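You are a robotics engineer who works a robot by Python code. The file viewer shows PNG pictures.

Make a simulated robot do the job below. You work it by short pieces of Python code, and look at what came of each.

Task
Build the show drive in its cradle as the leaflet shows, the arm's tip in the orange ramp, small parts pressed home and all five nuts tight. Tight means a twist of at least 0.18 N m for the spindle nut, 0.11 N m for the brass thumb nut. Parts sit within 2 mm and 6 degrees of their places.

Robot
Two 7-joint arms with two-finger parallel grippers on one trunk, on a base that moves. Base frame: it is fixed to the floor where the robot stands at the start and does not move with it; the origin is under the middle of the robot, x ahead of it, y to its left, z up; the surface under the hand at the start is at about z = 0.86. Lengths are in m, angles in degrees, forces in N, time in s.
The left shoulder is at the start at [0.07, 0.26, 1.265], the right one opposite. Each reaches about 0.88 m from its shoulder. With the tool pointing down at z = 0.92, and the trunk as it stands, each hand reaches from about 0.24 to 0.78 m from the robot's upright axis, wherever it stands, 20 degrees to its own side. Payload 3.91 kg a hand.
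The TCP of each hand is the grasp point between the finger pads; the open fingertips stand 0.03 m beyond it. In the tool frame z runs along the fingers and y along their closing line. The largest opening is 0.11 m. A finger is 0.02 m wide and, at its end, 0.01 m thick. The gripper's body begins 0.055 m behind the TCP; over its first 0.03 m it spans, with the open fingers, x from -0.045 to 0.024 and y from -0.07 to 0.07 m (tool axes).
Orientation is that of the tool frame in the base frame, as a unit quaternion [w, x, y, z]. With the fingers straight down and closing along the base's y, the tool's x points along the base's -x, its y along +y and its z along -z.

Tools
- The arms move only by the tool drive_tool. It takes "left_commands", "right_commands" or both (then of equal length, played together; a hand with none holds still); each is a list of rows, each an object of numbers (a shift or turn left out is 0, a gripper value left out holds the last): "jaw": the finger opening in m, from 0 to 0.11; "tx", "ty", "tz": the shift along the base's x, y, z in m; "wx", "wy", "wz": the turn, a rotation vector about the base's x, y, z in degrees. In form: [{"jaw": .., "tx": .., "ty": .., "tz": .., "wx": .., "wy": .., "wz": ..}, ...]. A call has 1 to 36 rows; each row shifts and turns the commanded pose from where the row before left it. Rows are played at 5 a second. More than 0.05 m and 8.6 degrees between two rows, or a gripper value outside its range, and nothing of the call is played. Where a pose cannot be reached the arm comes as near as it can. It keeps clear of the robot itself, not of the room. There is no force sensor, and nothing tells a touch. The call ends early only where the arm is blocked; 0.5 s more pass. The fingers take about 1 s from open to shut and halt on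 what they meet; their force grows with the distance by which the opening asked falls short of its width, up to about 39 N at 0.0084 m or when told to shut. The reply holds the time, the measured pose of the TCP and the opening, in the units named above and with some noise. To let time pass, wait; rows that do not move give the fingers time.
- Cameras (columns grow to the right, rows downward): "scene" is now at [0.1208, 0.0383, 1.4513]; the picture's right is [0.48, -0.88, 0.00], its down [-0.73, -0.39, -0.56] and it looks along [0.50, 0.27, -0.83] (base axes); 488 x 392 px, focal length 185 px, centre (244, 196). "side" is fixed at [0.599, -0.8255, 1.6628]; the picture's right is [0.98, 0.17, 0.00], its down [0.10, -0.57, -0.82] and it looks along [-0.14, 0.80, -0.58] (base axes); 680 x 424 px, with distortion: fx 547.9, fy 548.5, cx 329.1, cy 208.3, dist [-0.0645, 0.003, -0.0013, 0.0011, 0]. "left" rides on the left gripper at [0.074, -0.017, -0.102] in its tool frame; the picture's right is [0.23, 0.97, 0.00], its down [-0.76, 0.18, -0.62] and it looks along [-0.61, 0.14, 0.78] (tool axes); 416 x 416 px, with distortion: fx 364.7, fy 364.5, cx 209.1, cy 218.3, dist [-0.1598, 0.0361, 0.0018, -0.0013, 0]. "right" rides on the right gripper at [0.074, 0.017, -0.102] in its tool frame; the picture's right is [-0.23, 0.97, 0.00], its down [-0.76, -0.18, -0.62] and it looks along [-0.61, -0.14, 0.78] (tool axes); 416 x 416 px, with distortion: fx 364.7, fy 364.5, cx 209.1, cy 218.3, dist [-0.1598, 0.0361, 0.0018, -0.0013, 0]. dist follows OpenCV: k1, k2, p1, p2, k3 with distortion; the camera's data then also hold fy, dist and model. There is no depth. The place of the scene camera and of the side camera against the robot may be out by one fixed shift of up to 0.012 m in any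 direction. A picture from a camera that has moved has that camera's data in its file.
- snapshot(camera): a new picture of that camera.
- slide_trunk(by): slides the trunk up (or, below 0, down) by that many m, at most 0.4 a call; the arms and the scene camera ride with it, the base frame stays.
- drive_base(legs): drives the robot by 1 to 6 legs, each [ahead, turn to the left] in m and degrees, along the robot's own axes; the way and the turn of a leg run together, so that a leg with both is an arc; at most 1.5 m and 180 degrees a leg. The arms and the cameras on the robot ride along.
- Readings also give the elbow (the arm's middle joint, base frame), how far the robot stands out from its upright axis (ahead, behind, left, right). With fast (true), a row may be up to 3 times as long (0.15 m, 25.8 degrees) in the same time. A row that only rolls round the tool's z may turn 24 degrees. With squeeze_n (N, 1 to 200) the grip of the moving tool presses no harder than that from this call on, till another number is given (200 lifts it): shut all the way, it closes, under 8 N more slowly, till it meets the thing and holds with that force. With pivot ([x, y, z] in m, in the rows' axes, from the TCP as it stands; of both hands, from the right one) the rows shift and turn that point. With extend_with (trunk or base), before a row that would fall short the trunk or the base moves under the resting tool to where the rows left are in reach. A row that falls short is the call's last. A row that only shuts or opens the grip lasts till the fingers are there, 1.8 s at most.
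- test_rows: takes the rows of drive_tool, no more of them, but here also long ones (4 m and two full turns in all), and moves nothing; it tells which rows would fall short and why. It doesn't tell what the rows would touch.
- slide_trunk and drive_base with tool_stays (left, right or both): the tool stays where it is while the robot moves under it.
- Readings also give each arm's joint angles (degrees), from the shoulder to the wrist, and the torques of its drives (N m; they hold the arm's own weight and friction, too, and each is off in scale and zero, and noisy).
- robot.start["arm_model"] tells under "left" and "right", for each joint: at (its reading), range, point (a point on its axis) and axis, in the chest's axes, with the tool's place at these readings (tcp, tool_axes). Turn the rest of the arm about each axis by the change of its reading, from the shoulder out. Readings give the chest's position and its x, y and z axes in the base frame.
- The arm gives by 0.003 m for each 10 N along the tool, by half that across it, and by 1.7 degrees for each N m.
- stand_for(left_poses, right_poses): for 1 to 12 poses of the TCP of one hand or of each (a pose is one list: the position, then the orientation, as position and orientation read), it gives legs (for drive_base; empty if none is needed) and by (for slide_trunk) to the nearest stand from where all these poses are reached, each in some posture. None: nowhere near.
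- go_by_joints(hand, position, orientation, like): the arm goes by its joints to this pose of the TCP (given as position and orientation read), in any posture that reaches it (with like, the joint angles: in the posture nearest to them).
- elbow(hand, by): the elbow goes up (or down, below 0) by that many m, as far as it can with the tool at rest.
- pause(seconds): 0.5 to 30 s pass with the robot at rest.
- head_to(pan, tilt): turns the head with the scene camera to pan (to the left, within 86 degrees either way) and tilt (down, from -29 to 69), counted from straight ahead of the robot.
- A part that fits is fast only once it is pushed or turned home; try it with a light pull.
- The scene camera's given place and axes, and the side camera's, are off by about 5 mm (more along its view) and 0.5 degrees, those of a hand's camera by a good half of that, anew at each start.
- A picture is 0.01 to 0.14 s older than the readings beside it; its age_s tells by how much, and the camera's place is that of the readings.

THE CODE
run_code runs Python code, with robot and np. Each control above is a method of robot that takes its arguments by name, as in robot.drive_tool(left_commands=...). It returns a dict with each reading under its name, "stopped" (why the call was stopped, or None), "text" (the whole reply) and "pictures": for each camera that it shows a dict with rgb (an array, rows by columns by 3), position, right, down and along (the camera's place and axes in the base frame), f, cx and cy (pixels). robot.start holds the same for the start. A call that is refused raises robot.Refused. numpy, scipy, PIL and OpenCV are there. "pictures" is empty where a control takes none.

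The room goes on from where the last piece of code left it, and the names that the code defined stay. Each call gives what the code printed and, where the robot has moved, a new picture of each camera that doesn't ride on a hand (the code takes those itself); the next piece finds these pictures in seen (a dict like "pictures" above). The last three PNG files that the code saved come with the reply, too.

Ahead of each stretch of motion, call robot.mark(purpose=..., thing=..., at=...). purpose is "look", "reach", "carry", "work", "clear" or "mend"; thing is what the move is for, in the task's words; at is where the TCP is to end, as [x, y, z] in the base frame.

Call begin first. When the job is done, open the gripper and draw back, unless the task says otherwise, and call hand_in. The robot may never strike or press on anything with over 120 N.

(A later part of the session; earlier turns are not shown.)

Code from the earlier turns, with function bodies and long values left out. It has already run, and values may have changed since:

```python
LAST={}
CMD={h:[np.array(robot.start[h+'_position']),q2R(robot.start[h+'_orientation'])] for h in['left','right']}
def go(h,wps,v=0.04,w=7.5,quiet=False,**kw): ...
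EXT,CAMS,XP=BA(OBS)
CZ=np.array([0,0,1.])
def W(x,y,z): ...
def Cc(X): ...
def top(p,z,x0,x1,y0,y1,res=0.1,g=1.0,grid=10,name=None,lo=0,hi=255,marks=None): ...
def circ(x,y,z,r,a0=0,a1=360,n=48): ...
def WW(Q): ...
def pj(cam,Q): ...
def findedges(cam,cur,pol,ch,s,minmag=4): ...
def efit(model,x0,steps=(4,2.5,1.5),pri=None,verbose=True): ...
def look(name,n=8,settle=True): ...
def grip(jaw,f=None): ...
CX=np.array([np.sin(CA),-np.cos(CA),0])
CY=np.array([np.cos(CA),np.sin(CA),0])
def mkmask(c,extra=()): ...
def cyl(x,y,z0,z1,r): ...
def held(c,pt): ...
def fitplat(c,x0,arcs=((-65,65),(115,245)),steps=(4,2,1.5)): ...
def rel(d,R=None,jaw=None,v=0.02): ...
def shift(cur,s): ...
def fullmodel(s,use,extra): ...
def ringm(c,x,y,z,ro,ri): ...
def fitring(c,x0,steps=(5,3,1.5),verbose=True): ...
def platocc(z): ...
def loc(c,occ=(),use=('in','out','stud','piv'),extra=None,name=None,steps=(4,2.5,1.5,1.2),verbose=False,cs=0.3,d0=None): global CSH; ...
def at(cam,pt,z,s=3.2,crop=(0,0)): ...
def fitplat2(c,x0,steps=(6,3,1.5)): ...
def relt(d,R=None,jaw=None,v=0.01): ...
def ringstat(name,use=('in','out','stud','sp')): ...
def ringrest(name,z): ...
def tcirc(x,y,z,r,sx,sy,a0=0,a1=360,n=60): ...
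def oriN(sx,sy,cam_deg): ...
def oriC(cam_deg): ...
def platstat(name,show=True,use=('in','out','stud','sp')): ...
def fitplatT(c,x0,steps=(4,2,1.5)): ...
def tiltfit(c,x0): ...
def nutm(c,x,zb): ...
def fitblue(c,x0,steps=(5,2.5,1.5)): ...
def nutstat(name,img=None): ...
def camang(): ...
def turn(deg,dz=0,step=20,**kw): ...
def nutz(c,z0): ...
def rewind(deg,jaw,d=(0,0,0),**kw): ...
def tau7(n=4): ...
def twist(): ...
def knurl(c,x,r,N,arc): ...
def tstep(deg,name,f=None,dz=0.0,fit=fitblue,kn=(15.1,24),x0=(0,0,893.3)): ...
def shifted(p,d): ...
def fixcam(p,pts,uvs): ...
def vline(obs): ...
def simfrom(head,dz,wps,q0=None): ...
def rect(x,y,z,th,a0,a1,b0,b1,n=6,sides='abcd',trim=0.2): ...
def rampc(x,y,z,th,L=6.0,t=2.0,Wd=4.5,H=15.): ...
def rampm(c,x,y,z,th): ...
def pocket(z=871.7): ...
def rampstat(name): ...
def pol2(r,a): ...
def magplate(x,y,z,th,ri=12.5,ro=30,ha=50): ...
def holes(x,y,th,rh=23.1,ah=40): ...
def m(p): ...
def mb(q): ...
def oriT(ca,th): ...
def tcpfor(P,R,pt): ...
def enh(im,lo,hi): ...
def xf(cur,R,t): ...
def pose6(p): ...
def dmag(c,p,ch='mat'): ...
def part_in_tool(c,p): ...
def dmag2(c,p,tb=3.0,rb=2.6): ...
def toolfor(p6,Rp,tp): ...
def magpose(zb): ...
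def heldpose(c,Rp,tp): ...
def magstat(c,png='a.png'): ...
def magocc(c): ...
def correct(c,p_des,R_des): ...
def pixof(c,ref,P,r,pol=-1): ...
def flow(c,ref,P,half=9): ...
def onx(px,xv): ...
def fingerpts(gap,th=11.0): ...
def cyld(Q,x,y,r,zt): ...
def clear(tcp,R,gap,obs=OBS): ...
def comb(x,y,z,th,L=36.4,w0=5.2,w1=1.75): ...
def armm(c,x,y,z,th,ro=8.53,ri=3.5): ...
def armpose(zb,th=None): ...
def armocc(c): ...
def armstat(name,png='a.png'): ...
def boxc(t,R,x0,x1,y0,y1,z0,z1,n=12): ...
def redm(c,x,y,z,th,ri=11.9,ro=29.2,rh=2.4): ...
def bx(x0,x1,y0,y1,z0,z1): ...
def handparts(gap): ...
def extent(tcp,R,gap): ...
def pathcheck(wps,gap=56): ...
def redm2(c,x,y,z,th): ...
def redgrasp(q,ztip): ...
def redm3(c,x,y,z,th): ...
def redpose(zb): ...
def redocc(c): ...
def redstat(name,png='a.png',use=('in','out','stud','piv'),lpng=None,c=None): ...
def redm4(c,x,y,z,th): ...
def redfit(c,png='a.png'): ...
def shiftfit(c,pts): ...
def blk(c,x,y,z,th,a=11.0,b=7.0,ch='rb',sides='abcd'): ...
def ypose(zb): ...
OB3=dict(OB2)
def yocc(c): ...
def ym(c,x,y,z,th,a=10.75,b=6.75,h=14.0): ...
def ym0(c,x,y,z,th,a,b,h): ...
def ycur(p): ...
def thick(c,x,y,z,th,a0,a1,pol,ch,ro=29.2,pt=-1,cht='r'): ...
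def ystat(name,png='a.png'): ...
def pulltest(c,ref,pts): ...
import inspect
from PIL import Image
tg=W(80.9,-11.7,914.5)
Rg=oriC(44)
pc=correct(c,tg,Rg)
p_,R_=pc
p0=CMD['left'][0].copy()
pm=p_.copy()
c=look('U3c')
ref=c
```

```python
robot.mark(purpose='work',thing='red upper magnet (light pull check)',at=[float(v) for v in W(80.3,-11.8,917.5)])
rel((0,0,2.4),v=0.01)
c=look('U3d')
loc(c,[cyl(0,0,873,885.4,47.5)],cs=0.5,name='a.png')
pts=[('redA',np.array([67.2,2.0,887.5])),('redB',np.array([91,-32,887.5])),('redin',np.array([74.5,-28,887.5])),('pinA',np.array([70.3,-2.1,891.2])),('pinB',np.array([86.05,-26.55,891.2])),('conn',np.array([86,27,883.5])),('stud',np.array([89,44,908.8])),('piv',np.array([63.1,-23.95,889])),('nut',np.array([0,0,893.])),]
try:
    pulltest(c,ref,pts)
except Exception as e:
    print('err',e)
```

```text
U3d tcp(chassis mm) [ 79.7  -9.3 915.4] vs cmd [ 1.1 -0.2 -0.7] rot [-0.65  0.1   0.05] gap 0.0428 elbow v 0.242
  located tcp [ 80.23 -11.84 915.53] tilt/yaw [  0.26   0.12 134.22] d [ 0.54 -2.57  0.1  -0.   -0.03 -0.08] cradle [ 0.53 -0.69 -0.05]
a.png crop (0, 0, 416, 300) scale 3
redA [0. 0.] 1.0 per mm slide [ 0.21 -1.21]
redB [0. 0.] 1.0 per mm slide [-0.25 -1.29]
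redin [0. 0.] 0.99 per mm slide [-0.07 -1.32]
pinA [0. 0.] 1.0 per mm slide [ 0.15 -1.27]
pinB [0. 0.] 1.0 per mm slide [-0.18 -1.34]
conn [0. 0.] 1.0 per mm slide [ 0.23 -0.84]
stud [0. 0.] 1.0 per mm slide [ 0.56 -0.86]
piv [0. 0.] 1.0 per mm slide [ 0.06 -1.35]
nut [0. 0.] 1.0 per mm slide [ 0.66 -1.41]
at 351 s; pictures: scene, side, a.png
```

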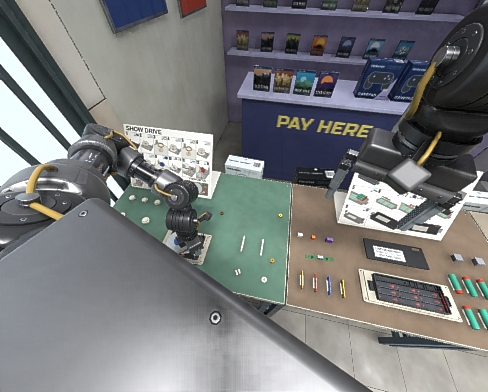

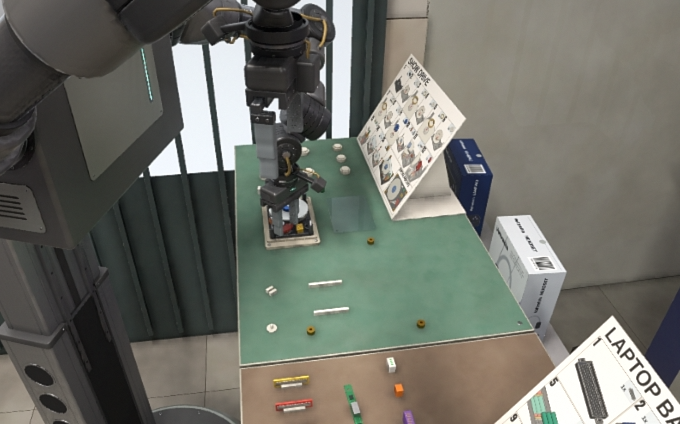

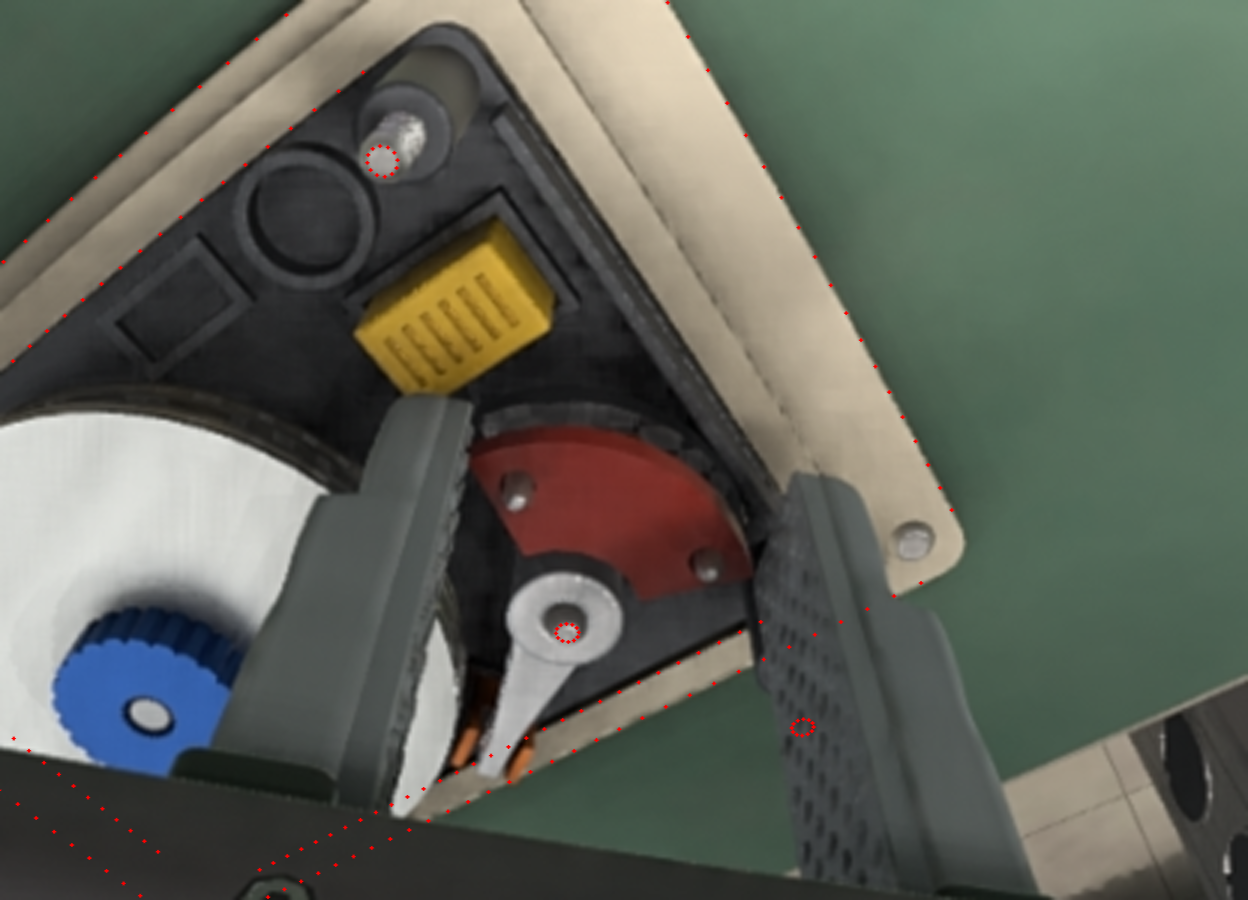

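```python
wp=rel((0,0,2.0),v=0.01); print(wp[0]-CMD['left'][0])
r=go('left',[wp])
c=look('U3d')
loc(c,[cyl(0,0,873,885.4,47.5)],cs=0.5,name='a.png')
pulltest(c,ref,pts)
```

```text
[0.    0.    0.002]
left t=351.3 pos [0.3294 0.1469 0.9192] err mm [-0.4  1.  -0.8] rot err [-0.7   0.17  0.08] gap 0.0428 q [60.8, 57.3, -110.5, 129.8, -61.6, -39.8, -50.5] tau [12.14, 7.22, 3.2, 3.01, 0.1, -0.12, -0.13]
U3d tcp(chassis mm) [ 78.4 -10.6 917.3] vs cmd [-0.6  0.7 -0.8] rot [-0.68  0.19  0.05] gap 0.0428 elbow v 0.241
  located tcp [ 80.24 -11.82 917.23] tilt/yaw [  0.31   0.09 134.3 ] d [ 1.87 -1.24 -0.08  0.01 -0.05  0.01] cradle [ 0.52 -0.78 -0.  ]
a.png crop (0, 0, 416, 300) scale 3
redA [ 0.5  -2.25] 0.93 per mm slide [ 0.21 -1.21]
redB [0.   0.25] 0.99 per mm slide [-0.25 -1.29]
redin [-0.25  0.  ] 0.94 per mm slide [-0.07 -1.32]
pinA [ 0.5  -2.25] 0.93 per mm slide [ 0.15 -1.27]
pinB [-0.25 -2.25] 0.97 per mm slide [-0.18 -1.34]
conn [ 0.5  -1.25] 0.99 per mm slide [ 0.23 -0.84]
stud [ 1.25 -1.25] 0.99 per mm slide [ 0.56 -0.86]
piv [ 0.   -2.25] 0.99 per mm slide [ 0.06 -1.35]
nut [ 1.   -2.25] 0.99 per mm slide [ 0.66 -1.41]
at 352 s; pictures: scene, side, a.png
```

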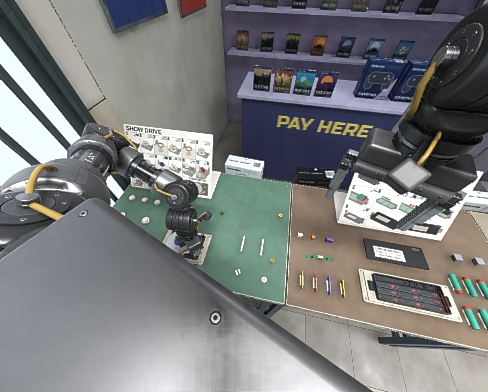

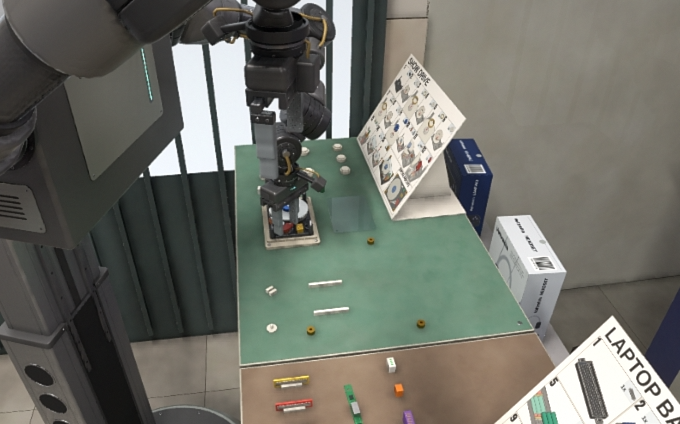

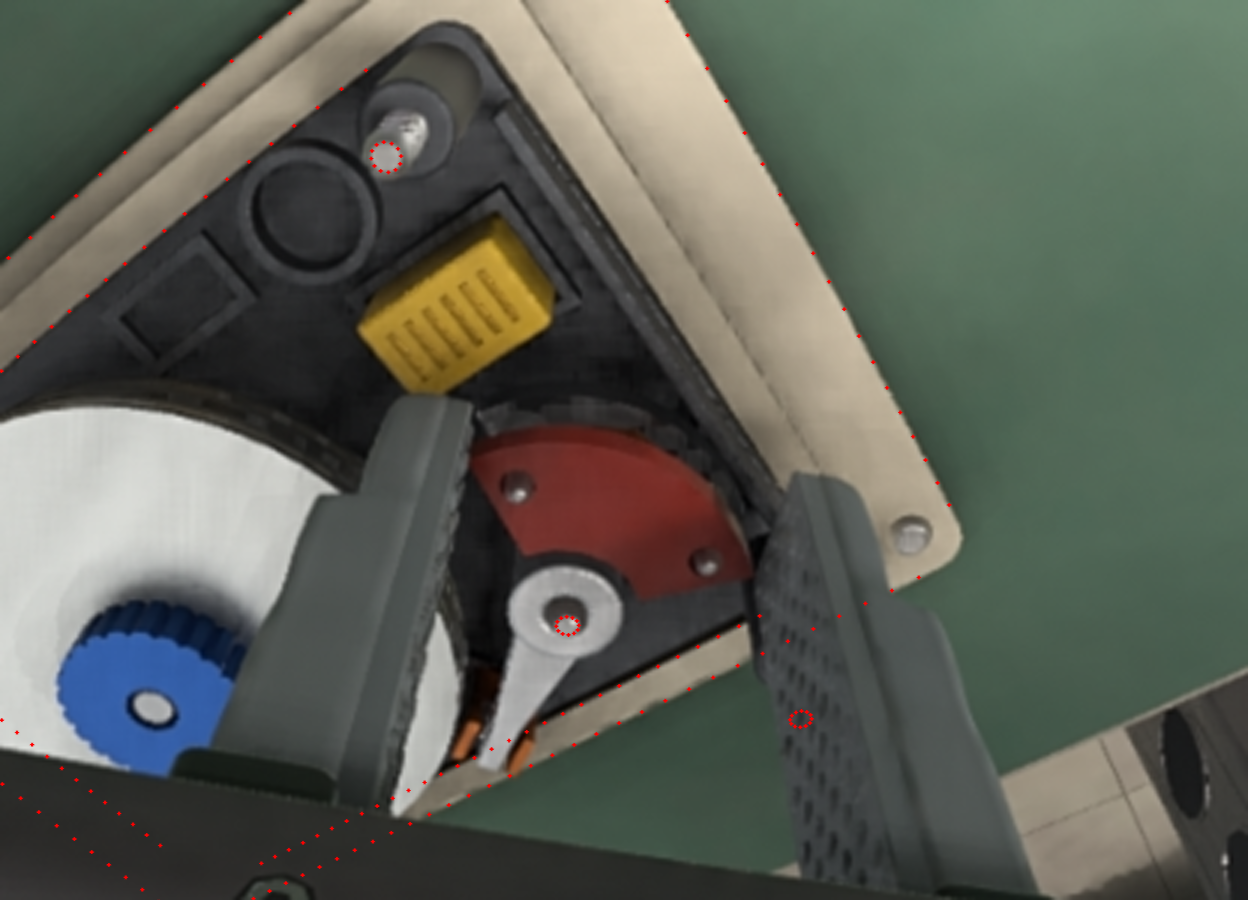

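```python
robot.mark(purpose='work',thing='red upper magnet',at=[float(v) for v in W(80.3,-11.8,914.5)])
r=go('left',[rel((0,0,-3.0),v=0.01)])
c=look('U3e')
loc(c,[cyl(0,0,873,885.4,47.5)],cs=0.5,name='a.png')
pulltest(c,ref,pts)
```

```text
left t=352.7 pos [0.3291 0.1458 0.9168] err mm [-0.7 -0.1 -0.2] rot err [-0.7   0.17  0.08] gap 0.0431 q [60.4, 57.2, -110.4, 129.3, -61.2, -39.9, -51.0] tau [10.98, 6.44, 2.53, 2.65, 0.07, -0.17, -0.12]
U3e tcp(chassis mm) [ 78.9 -10.7 914.9] vs cmd [-0.5  0.1 -0.2] rot [-0.63  0.18  0.06] gap 0.0429 elbow v 0.244
  located tcp [ 80.3  -11.89 914.63] tilt/yaw [  0.29   0.06 134.28] d [ 1.4  -1.21 -0.28 -0.   -0.04 -0.02] cradle [ 0.5  -0.79 -0.05]
a.png crop (0, 0, 416, 300) scale 3
redA [0.   0.75] 0.98 per mm slide [ 0.21 -1.21]
redB [0.   0.25] 0.99 per mm slide [-0.25 -1.29]
redin [0.25 4.5 ] 0.86 per mm slide [-0.07 -1.32]
pinA [0. 1.] 0.97 per mm slide [ 0.15 -1.27]
pinB [0.25 1.  ] 0.98 per mm slide [-0.18 -1.34]
conn [-0.25  0.75] 1.0 per mm slide [ 0.23 -0.84]
stud [-0.75  0.75] 0.99 per mm slide [ 0.56 -0.86]
piv [-0.25  1.  ] 0.99 per mm slide [ 0.06 -1.35]
nut [-0.75  1.25] 1.0 per mm slide [ 0.66 -1.41]
at 353 s; pictures: scene, side, a.png
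```

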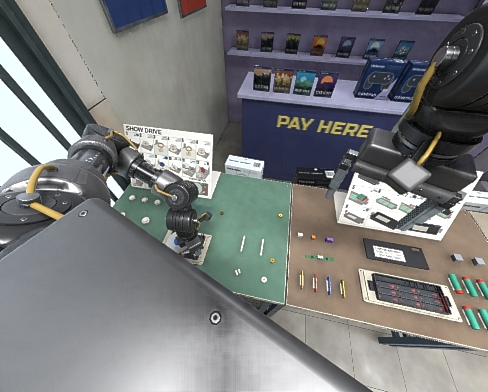

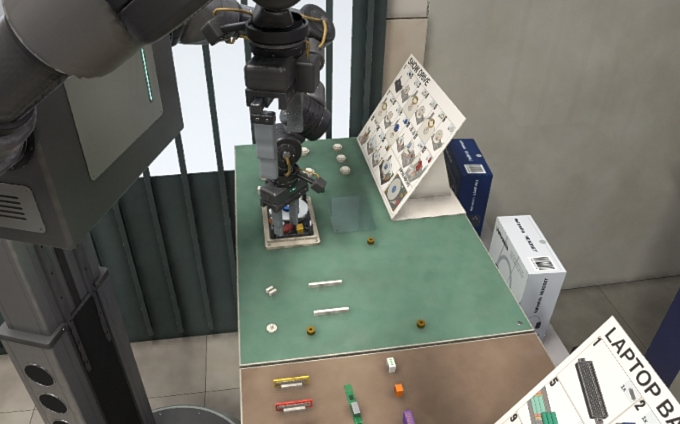

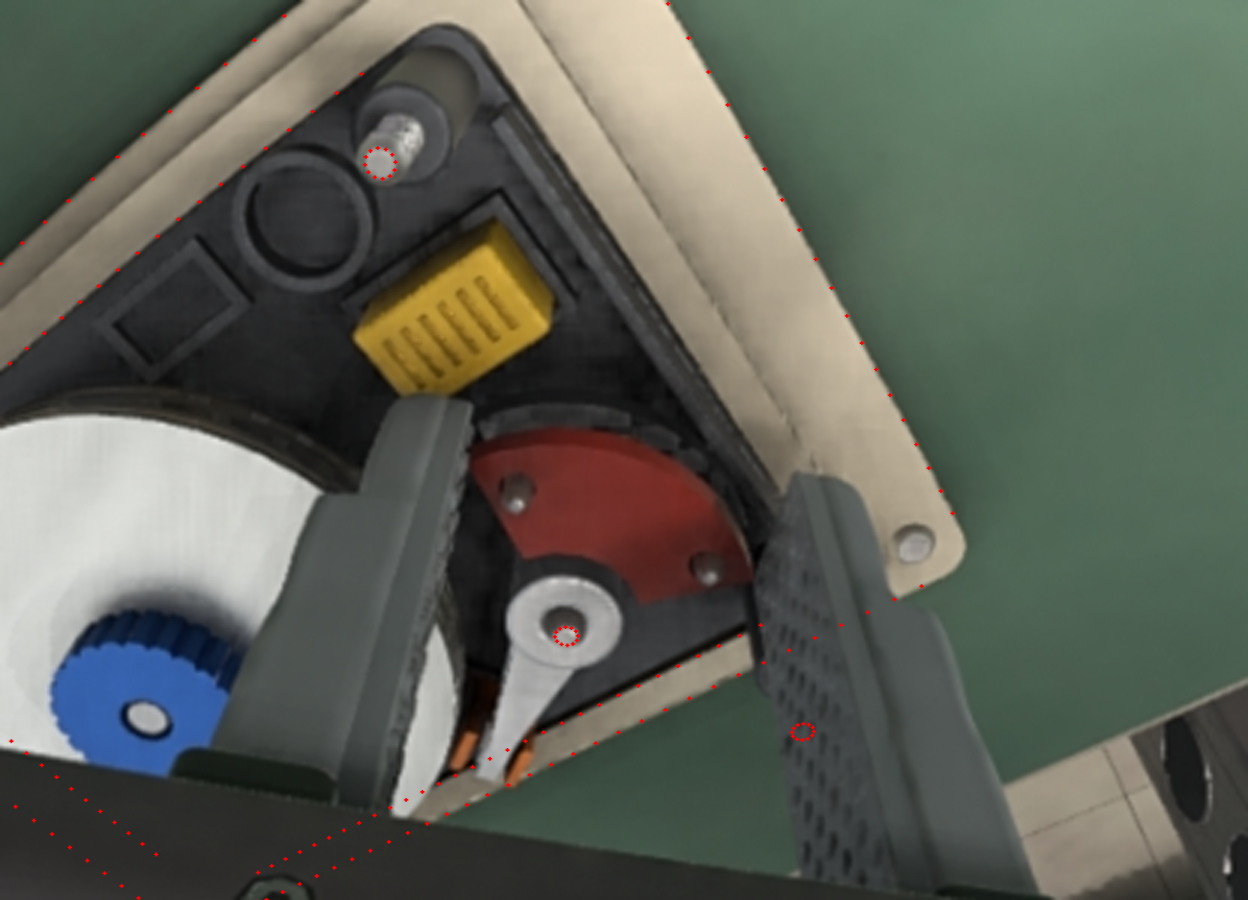

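```python
print(LAST.keys() if hasattr(LAST,'keys') else type(LAST))
def vis(Q):
    out=[]
    for k,cc in CAMS.items():
        try:
            uv=np.array(pj(cc,np.array([Q],float))).ravel()
        except Exception as e:
            continue
        d=np.linalg.norm(Cc(cc['position']).ravel()-np.array(Q))
        al=np.dot(W(*Q)-cc['position'],cc['along'])
        if al>0 and 10<uv[0]<406 and 10<uv[1]<260: out.append((k,uv.round(0).tolist(),round(d)))
    return out
print('filter',vis((-122,-68,866)))
print('cap',vis((-103,98,866)))
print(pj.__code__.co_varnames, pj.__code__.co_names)
top(CAMS['U3b'],872,25,100,5,60,res=0.07,g=0.55,grid=5,name='a.png')
top(CAMS['Y2b'],872,25,100,5,60,res=0.07,g=0.55,grid=5,name='b.png')
```

```text
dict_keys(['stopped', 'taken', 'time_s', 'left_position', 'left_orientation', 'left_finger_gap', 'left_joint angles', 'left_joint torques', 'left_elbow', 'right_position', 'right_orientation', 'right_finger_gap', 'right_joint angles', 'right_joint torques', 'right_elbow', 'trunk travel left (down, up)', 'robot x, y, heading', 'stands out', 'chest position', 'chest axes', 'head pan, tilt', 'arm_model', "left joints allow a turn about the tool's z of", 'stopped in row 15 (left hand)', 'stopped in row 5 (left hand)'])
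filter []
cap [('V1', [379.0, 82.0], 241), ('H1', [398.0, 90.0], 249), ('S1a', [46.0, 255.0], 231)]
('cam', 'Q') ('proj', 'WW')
at 353 s; pictures: a.png, b.png
```

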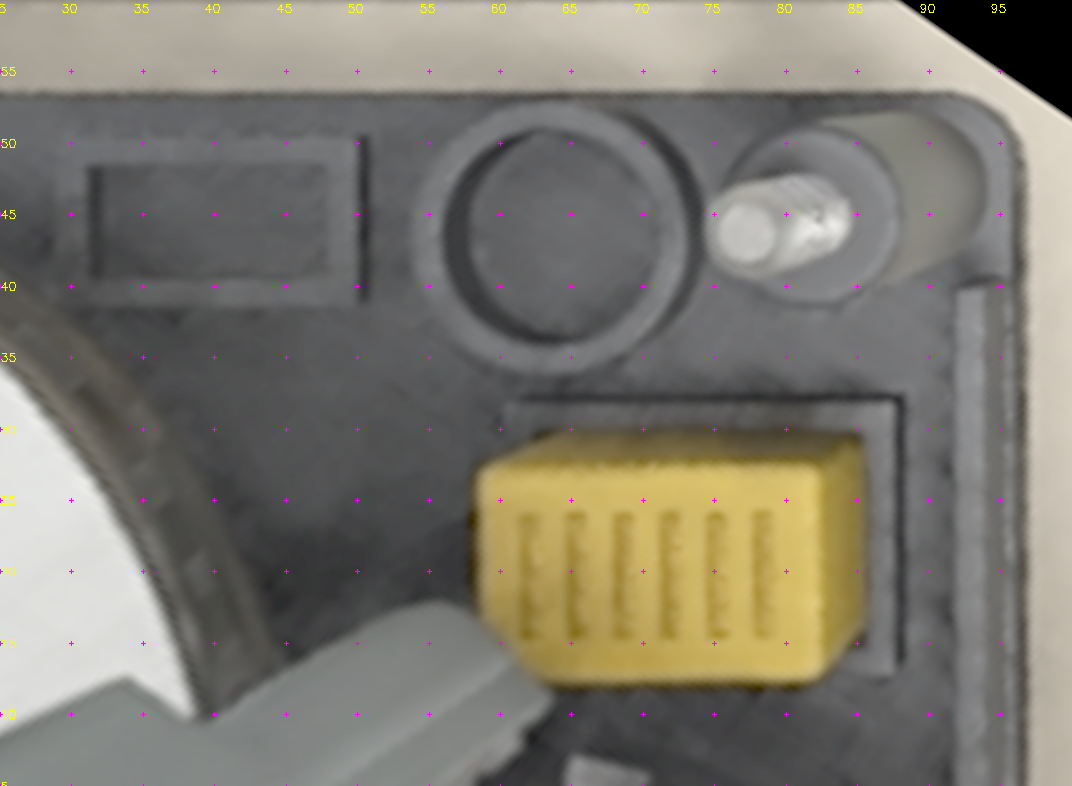

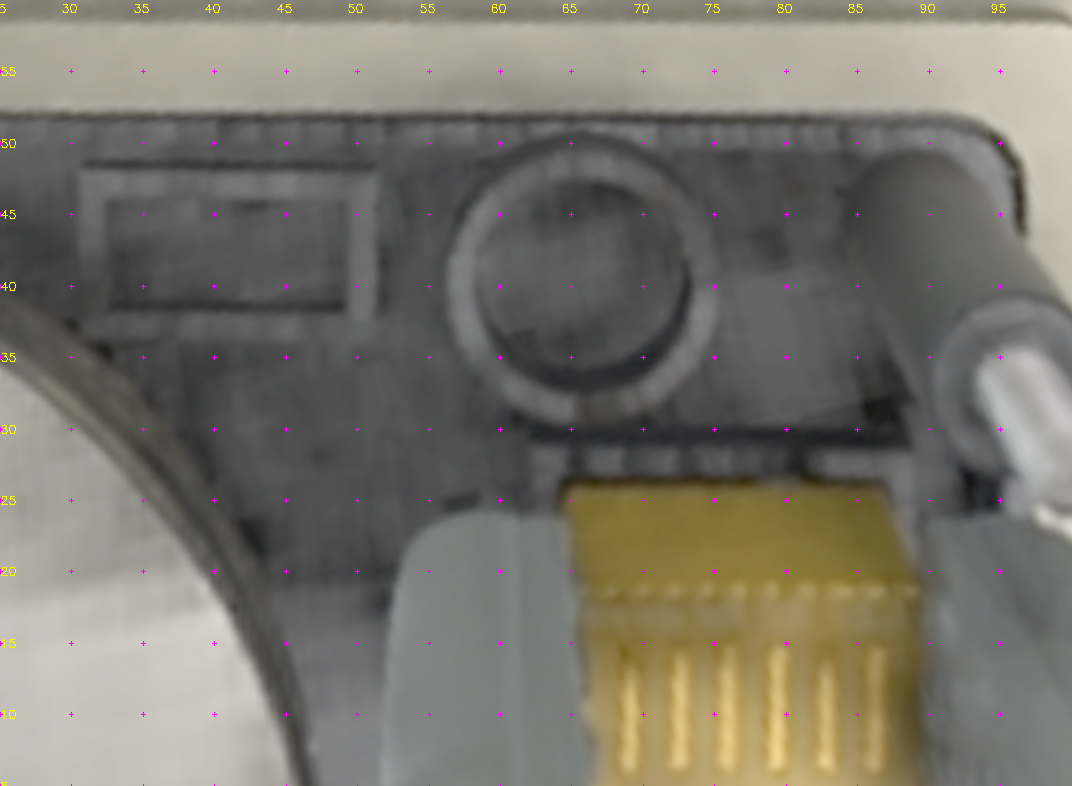

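```python
import dis
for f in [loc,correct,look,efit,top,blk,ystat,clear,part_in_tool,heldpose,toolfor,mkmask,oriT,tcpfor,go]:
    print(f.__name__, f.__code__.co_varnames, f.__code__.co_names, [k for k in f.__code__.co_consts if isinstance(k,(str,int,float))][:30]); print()
print(c['cam'] if not isinstance(c['cam'],dict) else c['cam'].keys(), c['d'])
print(c is CAMS['U3e'])
```

```text
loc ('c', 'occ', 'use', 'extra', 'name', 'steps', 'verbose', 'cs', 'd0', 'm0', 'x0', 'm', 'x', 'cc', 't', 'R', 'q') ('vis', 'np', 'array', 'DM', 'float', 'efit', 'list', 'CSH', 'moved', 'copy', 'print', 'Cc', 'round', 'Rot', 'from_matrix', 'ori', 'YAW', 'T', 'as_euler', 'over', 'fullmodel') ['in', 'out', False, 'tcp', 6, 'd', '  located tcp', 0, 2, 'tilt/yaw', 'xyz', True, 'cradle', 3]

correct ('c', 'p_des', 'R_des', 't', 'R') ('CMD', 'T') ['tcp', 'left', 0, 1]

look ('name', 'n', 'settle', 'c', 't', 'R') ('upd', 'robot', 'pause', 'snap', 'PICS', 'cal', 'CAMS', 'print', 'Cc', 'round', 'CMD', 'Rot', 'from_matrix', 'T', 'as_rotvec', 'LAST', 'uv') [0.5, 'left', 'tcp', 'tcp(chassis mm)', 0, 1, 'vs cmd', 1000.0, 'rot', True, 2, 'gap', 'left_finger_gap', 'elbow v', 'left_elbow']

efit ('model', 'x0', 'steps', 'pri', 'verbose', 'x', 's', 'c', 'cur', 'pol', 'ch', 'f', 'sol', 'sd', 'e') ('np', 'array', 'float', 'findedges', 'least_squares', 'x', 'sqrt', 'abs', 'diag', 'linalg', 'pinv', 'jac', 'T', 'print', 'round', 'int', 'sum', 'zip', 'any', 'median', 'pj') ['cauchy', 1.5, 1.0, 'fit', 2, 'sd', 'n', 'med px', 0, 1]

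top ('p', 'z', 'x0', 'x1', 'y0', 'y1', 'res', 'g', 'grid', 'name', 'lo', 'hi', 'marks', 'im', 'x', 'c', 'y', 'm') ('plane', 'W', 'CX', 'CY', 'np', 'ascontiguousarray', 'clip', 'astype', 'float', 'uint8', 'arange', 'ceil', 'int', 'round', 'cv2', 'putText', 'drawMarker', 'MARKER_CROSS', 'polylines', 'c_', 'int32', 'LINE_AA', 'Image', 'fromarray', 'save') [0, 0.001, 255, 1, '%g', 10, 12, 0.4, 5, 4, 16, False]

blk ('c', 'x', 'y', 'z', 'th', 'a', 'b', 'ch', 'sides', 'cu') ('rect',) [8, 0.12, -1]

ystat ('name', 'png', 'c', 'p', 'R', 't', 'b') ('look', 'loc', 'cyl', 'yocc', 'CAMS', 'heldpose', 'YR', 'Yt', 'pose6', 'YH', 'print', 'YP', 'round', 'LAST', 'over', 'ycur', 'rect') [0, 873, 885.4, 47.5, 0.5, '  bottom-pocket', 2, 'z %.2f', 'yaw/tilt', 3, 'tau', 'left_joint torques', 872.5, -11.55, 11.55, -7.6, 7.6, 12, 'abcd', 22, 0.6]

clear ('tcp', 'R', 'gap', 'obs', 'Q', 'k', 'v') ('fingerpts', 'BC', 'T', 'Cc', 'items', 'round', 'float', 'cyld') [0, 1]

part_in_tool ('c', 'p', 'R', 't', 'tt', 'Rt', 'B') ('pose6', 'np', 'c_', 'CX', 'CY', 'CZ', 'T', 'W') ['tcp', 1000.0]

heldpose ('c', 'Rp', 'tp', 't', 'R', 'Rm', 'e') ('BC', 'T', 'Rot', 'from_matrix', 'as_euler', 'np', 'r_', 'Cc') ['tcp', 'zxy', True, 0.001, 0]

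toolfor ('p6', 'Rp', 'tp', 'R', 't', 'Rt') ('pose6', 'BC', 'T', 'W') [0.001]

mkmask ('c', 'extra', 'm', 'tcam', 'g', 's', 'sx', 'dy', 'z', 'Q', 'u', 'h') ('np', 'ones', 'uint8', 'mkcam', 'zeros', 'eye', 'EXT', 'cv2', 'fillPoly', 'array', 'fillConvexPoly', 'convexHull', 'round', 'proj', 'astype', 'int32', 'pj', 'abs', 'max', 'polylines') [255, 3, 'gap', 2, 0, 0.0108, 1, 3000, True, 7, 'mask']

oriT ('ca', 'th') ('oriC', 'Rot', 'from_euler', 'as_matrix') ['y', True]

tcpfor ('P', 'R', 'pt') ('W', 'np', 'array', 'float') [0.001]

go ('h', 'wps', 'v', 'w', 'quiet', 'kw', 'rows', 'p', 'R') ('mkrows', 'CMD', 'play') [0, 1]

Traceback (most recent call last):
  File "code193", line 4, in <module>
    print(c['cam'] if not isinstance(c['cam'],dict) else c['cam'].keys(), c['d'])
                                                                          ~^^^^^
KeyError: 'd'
at 353 s; pictures: none, as the robot has not moved
```

```python
OCC=[cyl(0,0,873,885.4,47.5)]
for k in ['U3b','U3c','U3d','U3e']:
    CAMS[k]=loc(CAMS[k],OCC,cs=0.5)
print([k for k in CAMS if 'd' in CAMS[k]])
top(CAMS['U3b'],872,25,100,5,60,res=0.07,g=0.55,grid=5,name='a.png')
top(CAMS['U2b'],872,25,100,5,60,res=0.07,g=0.55,grid=5,name='b.png')
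top(CAMS['V2b'],872,25,100,5,60,res=0.07,g=0.55,grid=5,name='c.png')
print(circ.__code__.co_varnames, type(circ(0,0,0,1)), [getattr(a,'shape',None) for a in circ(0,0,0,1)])
print(blk(CAMS['U3b'],40,42,871.5,0)[0][2:], len(blk(CAMS['U3b'],40,42,871.5,0)))
```

```text
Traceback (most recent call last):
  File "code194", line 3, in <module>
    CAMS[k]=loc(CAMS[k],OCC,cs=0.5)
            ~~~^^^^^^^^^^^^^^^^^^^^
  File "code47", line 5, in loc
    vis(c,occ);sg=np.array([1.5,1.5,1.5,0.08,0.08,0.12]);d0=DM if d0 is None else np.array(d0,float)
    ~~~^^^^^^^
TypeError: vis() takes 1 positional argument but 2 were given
at 353 s; pictures: none, as the robot has not moved
```

```python
seenby=vis
import io,contextlib
def dd(f):
    s=io.StringIO()
    with contextlib.redirect_stdout(s): dis.dis(f)
    out=[]
    for l in s.getvalue().splitlines():
        t=l.split()
        if '(' in l: out.append(l[l.index('('):].strip('()') if 'LOAD' in l or 'STORE' in l else l[l.index('('):])
        elif 'CALL' in l: out.append('CALL')
    return ' '.join(out)
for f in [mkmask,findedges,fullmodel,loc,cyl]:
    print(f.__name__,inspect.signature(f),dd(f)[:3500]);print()
cU=CAMS['U3a']
Image.fromarray(np.hstack([cU['mask'],cU['mask2']]).astype(np.uint8)*(1 if cU['mask'].max()>1 else 255)).save('a.png')
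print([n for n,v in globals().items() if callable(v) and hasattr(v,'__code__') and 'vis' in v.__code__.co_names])
```

```text
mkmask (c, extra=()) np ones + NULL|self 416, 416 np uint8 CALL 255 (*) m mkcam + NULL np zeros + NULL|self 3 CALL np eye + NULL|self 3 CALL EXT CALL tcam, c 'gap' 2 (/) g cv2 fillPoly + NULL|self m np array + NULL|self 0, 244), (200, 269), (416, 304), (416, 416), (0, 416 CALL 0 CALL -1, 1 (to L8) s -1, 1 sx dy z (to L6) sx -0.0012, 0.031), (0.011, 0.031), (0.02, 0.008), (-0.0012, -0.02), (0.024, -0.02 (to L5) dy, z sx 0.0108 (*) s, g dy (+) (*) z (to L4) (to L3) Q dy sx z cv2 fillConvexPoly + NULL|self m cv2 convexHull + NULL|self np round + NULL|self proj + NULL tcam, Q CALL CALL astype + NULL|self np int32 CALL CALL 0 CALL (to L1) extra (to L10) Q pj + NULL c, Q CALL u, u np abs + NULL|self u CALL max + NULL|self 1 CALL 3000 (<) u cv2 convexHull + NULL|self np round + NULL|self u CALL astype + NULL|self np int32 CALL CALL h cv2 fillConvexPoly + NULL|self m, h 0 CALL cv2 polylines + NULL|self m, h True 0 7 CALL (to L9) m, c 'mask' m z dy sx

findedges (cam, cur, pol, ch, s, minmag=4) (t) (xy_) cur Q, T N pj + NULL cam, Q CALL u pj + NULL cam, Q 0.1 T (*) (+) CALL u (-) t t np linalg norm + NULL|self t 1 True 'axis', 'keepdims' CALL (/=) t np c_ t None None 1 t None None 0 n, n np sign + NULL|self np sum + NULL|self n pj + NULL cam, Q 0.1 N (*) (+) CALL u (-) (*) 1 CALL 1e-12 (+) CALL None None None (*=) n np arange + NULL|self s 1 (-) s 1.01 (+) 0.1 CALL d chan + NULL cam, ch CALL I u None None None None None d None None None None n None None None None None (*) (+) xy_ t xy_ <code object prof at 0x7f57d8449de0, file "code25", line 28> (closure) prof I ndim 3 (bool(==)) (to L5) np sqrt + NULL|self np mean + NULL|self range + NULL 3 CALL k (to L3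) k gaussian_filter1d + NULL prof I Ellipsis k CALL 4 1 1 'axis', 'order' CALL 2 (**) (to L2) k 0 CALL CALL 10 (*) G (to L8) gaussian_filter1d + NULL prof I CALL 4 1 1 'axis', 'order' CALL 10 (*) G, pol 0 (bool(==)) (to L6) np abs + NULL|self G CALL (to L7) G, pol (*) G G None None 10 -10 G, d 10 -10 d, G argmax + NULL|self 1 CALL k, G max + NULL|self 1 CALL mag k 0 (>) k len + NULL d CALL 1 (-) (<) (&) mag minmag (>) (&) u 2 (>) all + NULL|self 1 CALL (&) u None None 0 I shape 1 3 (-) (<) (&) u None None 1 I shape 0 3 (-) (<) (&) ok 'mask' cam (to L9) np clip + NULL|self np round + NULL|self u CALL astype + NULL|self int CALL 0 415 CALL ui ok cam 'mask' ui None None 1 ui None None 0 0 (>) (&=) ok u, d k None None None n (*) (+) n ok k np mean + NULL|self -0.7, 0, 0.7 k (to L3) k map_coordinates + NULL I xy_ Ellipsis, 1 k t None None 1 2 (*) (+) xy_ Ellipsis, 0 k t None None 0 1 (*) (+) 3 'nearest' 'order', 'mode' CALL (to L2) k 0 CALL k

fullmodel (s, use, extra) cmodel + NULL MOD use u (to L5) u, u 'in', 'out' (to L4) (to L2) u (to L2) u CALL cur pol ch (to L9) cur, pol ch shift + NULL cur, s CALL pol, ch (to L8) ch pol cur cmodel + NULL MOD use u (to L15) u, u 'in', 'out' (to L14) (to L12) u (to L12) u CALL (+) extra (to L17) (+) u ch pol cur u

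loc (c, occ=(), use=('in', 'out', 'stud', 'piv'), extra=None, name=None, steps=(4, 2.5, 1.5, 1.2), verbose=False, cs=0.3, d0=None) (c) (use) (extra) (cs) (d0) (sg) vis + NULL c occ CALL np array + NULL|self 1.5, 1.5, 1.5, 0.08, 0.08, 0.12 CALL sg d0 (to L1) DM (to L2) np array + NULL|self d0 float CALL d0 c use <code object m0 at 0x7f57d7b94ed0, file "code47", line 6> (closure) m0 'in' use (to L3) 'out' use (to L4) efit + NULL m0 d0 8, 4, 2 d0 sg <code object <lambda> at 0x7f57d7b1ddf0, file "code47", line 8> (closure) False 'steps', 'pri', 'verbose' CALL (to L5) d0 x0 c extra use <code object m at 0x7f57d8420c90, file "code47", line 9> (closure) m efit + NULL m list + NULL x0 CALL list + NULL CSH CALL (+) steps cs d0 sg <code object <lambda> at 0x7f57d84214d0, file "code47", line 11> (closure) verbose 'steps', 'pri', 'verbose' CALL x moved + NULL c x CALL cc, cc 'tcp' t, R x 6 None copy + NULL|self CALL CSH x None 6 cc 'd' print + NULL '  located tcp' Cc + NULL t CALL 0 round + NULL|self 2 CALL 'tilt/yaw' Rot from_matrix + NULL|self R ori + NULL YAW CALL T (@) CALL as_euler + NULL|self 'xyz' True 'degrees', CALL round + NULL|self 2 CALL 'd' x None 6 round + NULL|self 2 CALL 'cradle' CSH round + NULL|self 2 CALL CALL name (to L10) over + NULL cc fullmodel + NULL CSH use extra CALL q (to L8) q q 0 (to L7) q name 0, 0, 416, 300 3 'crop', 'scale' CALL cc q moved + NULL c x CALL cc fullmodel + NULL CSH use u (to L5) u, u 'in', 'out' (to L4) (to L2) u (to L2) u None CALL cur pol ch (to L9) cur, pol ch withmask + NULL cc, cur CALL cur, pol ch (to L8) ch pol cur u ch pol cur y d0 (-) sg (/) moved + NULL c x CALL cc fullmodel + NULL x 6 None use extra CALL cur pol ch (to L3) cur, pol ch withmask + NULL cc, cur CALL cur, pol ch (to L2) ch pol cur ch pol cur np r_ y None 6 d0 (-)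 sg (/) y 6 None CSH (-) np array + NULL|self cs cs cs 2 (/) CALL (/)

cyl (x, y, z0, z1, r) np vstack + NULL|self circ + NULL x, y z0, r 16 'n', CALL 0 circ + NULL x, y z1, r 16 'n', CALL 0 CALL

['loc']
at 353 s; pictures: a.png
```

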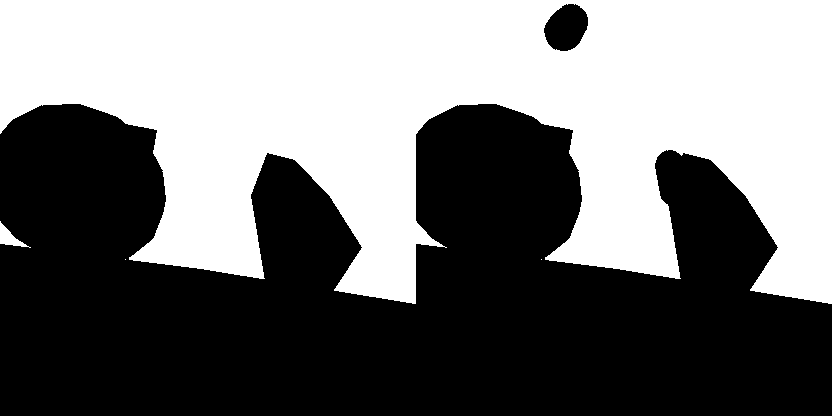

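```python
STUDS=[(-43,-44),(-43,44),(89,-44),(89,44)]
def vis(c,occ=()):
    posts=[np.vstack([cyl(x,y,869.5,897,5.3),cyl(x,y,897,908.8,2.6)]) for x,y in STUDS]
    mkmask(c,list(occ)+posts); m2=c['mask'].copy()
    mkmask(c,list(occ)); c['mask2']=m2
OCC=[cyl(0,0,873,885.4,47.5)]
for k in ['U3b','U3c','U3d','U3e']:
    CAMS[k]=loc(CAMS[k],OCC,cs=0.5)
print([k for k in CAMS if 'd' in CAMS[k]])
top(CAMS['U3b'],872,25,100,5,60,res=0.07,g=0.55,grid=5,name='a.png')
top(CAMS['U2b'],872,25,100,5,60,res=0.07,g=0.55,grid=5,name='b.png')
top(CAMS['V2b'],872,25,100,5,60,res=0.07,g=0.55,grid=5,name='c.png')
print([getattr(a,'shape',None) for a in circ(0,0,0,1)])
print(blk(CAMS['U3b'],40,42,871.5,0)[0][2:], len(blk(CAMS['U3b'],40,42,871.5,0)))
```

```text
located tcp [ 80.3  -12.18 915.77] tilt/yaw [  0.18  -0.01 134.25] d [ 0.58 -2.66  0.04  0.02 -0.02 -0.04] cradle [ 0.52 -0.73 -0.04]
  located tcp [ 80.25 -11.84 915.54] tilt/yaw [  0.26   0.11 134.24] d [ 0.56 -2.57  0.1  -0.   -0.02 -0.06] cradle [ 0.56 -0.71 -0.04]
  located tcp [ 80.24 -11.82 917.23] tilt/yaw [  0.31   0.09 134.29] d [ 1.86 -1.24 -0.08  0.01 -0.05  0.  ] cradle [ 0.52 -0.77 -0.01]
  located tcp [ 80.29 -11.89 914.63] tilt/yaw [  0.29   0.05 134.27] d [ 1.39 -1.21 -0.28 -0.   -0.03 -0.03] cradle [ 0.48 -0.79 -0.04]
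['V1', 'V2b', 'P1e', 'S1c', 'S1d', 'S1e', 'P2a', 'P2b', 'S2c', 'S2d', 'S2e', 'P3a', 'P3b', 'S3c', 'S3d', 'S3e', 'P4a', 'P4b', 'P4c', 'N1d', 'N1e', 'N1f', 'N1g', 'N2a', 'N3a', 'N4a', 'N5a', 'N5b', 'R2a', 'R2b', 'R2c', 'R2d', 'R2e', 'R2f', 'R2g', 'M2a', 'M2b', 'M2c', 'M2d', 'M2f', 'A2a', 'A2b', 'A2c', 'A2d', 'A3', 'U2a', 'U2b', 'U2c', 'U2d', 'U2e', 'U2g', 'U2h', 'U2i', 'U2j', 'U2k', 'Y2a', 'Y2b', 'Y2c', 'Y2d', 'Y2f', 'Y2g', 'U3a', 'U3b', 'U3c', 'U3d', 'U3e']
[(48, 3), (48, 3), (48, 3)]
(-1, 'rb') 4
at 353 s; pictures: a.png, b.png, c.png
```

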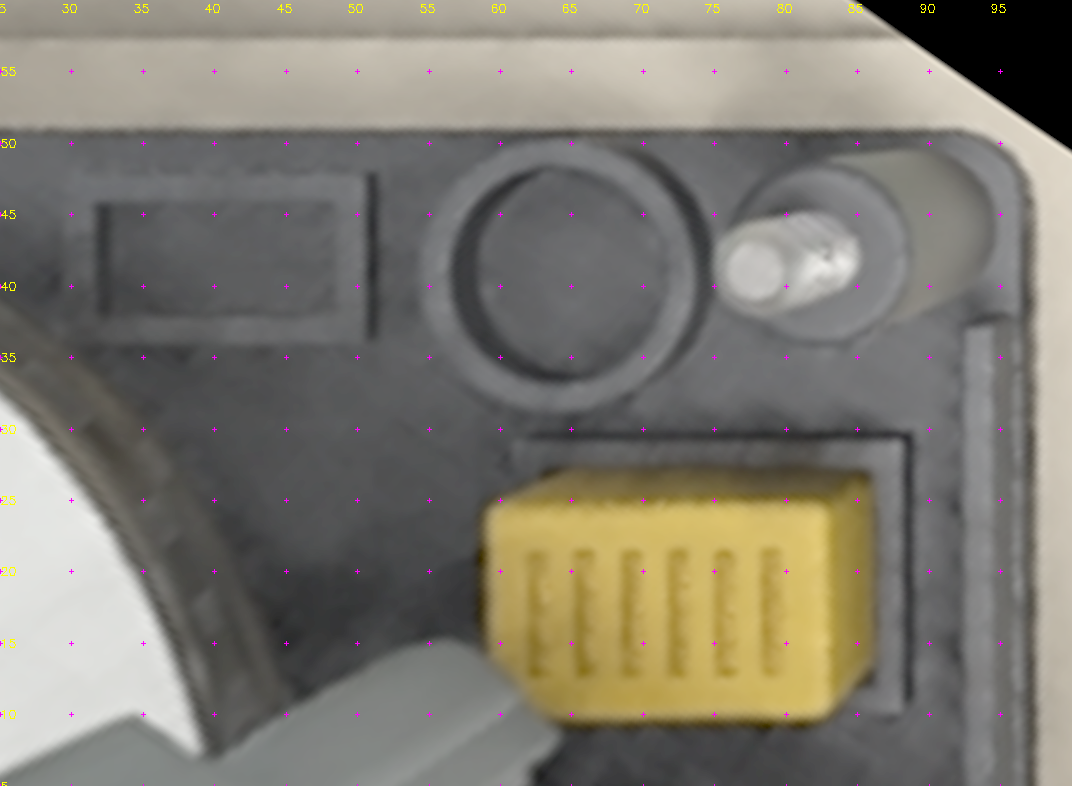

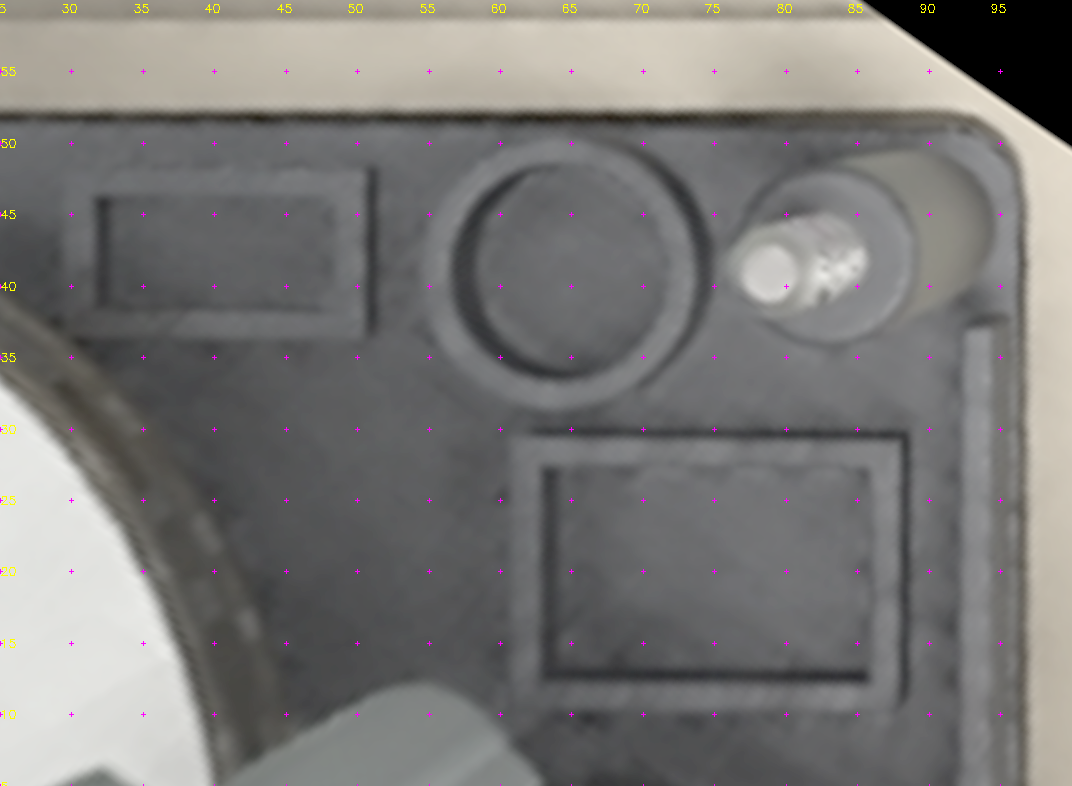

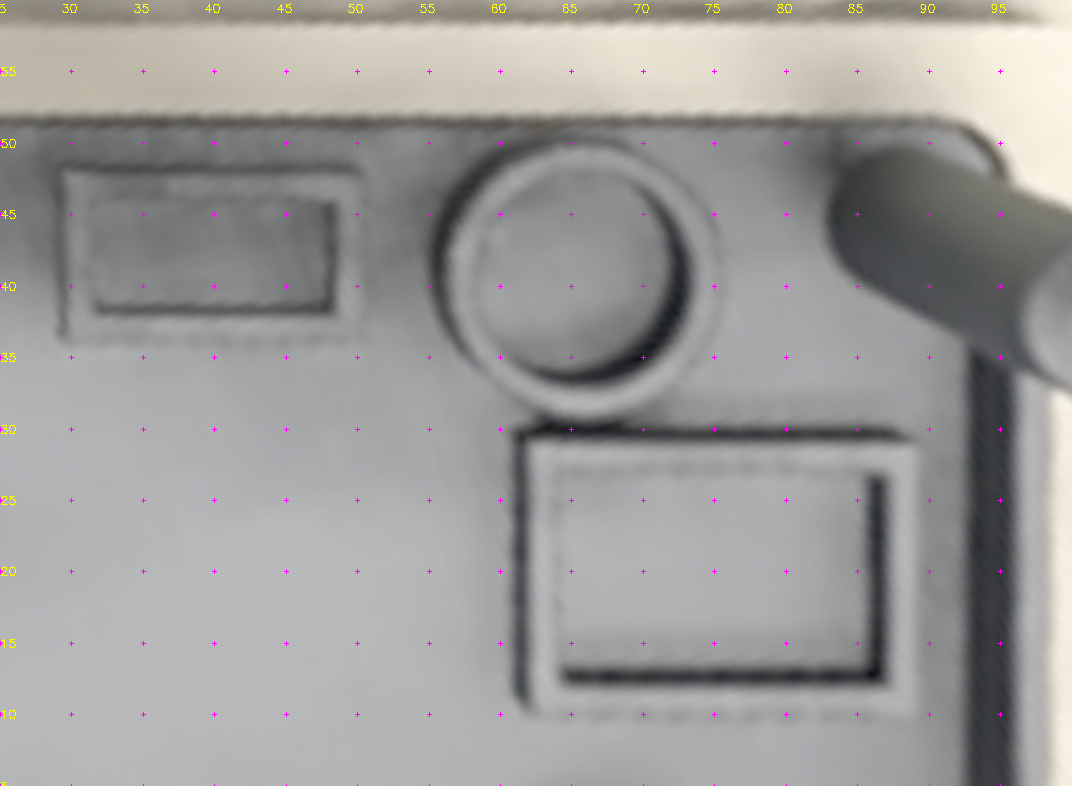

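```python
BCm=np.c_[CX,CY,CZ]
def fpts(gap,step=1.0):
    pts=[]
    for s in (-1,1):
        for (z0,z1,th) in ((2,30,11),(-25,2,16)):
            xs=np.arange(-10,10.01,step); ys=np.linspace(0,th,int(th/step)+1); zs=np.arange(z0,z1+.01,step)
            X,Y,Z=np.meshgrid(xs,ys,zs,indexing='ij')
            m=(np.abs(X)>9.99)|(Y==0)|(Y>th-1e-6)|(Z>z1-1e-6)
            pts.append(np.c_[X[m],s*(gap/2+Y[m]),Z[m]])
    return np.vstack(pts)
def dcyl(Q,x,y,r,zt):
    a=np.hypot(Q[:,0]-x,Q[:,1]-y)-r; b=Q[:,2]-zt
    return np.where((a>0)|(b>0),np.hypot(np.maximum(a,0),np.maximum(b,0)),np.maximum(a,b)).min()
def dbox(Q,x0,x1,y0,y1,zt):
    a=np.maximum(x0-Q[:,0],Q[:,0]-x1); b=np.maximum(y0-Q[:,1],Q[:,1]-y1); cz=Q[:,2]-zt
    o=np.sqrt(np.maximum(a,0)**2+np.maximum(b,0)**2+np.maximum(cz,0)**2)
    return np.where(o>0,o,np.maximum(np.maximum(a,b),cz)).min()
OBC={'platter':(0,0,47.6,885.4),'post':(89,44,5.2,897),'stud':(89,44,2.6,908.8),'ring':(65,41,9.3,874.5),'blue':(0,0,15.5,893.5),'pinA':(70.3,-2.1,1.9,891.2)}
OBB={'conn':(64,86,13,27,883.5),'rib':(93,96,-38,38,876.5),'rim':(-60,110,51,60,873.5)}
def clr(tcpc,Rw,gap,oc=OBC,ob=OBB,step=1.0):
    Q=fpts(gap,step)@(BCm.T@Rw).T+np.array(tcpc,float)
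    o={k:round(float(dcyl(Q,*v)),1) for k,v in oc.items()}
    o.update({k:round(float(dbox(Q,*v)),1) for k,v in ob.items()})
    return o
print((BCm.T@oriC(0)).round(2)); print((BCm.T@oriT(0,20)).round(2))
res=[]
for ca in list(range(-70,-20,5)):
    Rw=oriC(ca); Rc=BCm.T@Rw
    for off in np.arange(-7,7.1,1):
        t=np.array([65,41,876.5+30])-off*Rc[:,0]
        o=clr(t,Rw,17.2,step=2.0); o2=clr(t,Rw,11.5,step=2.0)
        m=min(min(v for k,v in o.items() if k not in('ring','rim')),min(v for k,v in o2.items() if k not in('ring','rim')))
        res.append((m,ca,off,o))
res.sort(key=lambda a:-a[0])
for a in [a for a in res if abs(a[2])<=6][:8]: print(a)
for a in [a for a in res if abs(a[2])<=4][:4]: print(a)
```

```text
[[ 1.  0.  0.]
 [-0. -1.  0.]
 [ 0.  0. -1.]]
[[ 0.94 -0.    0.34]
 [ 0.   -1.    0.  ]
 [ 0.34  0.   -0.94]]
(5.2, -45, np.float64(6.0), {'platter': 7.8, 'post': 5.7, 'stud': 8.3, 'ring': 2.0, 'blue': 36.9, 'pinA': 29.2, 'conn': 5.2, 'rib': 17.9, 'rim': 3.0})
(4.3, -40, np.float64(6.0), {'platter': 6.5, 'post': 7.3, 'stud': 9.9, 'ring': 2.0, 'blue': 35.7, 'pinA': 27.6, 'conn': 4.3, 'rib': 19.4, 'rim': 3.0})
(4.2, -45, np.float64(5.0), {'platter': 7.8, 'post': 4.7, 'stud': 7.3, 'ring': 2.0, 'blue': 36.9, 'pinA': 28.2, 'conn': 4.2, 'rib': 16.9, 'rim': 3.0})
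(4.0, -50, np.float64(6.0), {'platter': 8.9, 'post': 4.0, 'stud': 6.5, 'ring': 2.0, 'blue': 38.0, 'pinA': 30.8, 'conn': 6.2, 'rib': 16.3, 'rim': 3.0})
(3.3, -40, np.float64(5.0), {'platter': 6.6, 'post': 6.3, 'stud': 8.9, 'ring': 2.0, 'blue': 35.9, 'pinA': 26.7, 'conn': 3.3, 'rib': 18.4, 'rim': 3.0})
(3.2, -45, np.float64(4.0), {'platter': 7.8, 'post': 3.7, 'stud': 6.3, 'ring': 2.0, 'blue': 36.9, 'pinA': 27.2, 'conn': 3.2, 'rib': 15.9, 'rim': 3.0})
(3.2, -35, np.float64(6.0), {'platter': 5.5, 'post': 8.8, 'stud': 11.3, 'ring': 2.0, 'blue': 34.9, 'pinA': 26.2, 'conn': 3.4, 'rib': 20.7, 'rim': 3.0})
(3.0, -50, np.float64(5.0), {'platter': 9.0, 'post': 3.0, 'stud': 5.5, 'ring': 2.0, 'blue': 38.0, 'pinA': 29.8, 'conn': 5.2, 'rib': 15.3, 'rim': 3.0})
(3.2, -45, np.float64(4.0), {'platter': 7.8, 'post': 3.7, 'stud': 6.3, 'ring': 2.0, 'blue': 36.9, 'pinA': 27.2, 'conn': 3.2, 'rib': 15.9, 'rim': 3.0})
(2.3, -40, np.float64(4.0), {'platter': 6.8, 'post': 5.3, 'stud': 7.9, 'ring': 2.0, 'blue': 36.1, 'pinA': 25.7, 'conn': 2.3, 'rib': 17.4, 'rim': 3.0})
(2.2, -45, np.float64(3.0), {'platter': 7.9, 'post': 2.7, 'stud': 5.3, 'ring': 2.0, 'blue': 37.0, 'pinA': 26.2, 'conn': 2.2, 'rib': 14.9, 'rim': 3.0})
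(2.0, -50, np.float64(4.0), {'platter': 8.9, 'post': 2.0, 'stud': 4.5, 'ring': 2.0, 'blue': 38.0, 'pinA': 28.8, 'conn': 4.2, 'rib': 14.3, 'rim': 3.0})
at 353 s; pictures: none, as the robot has not moved
```

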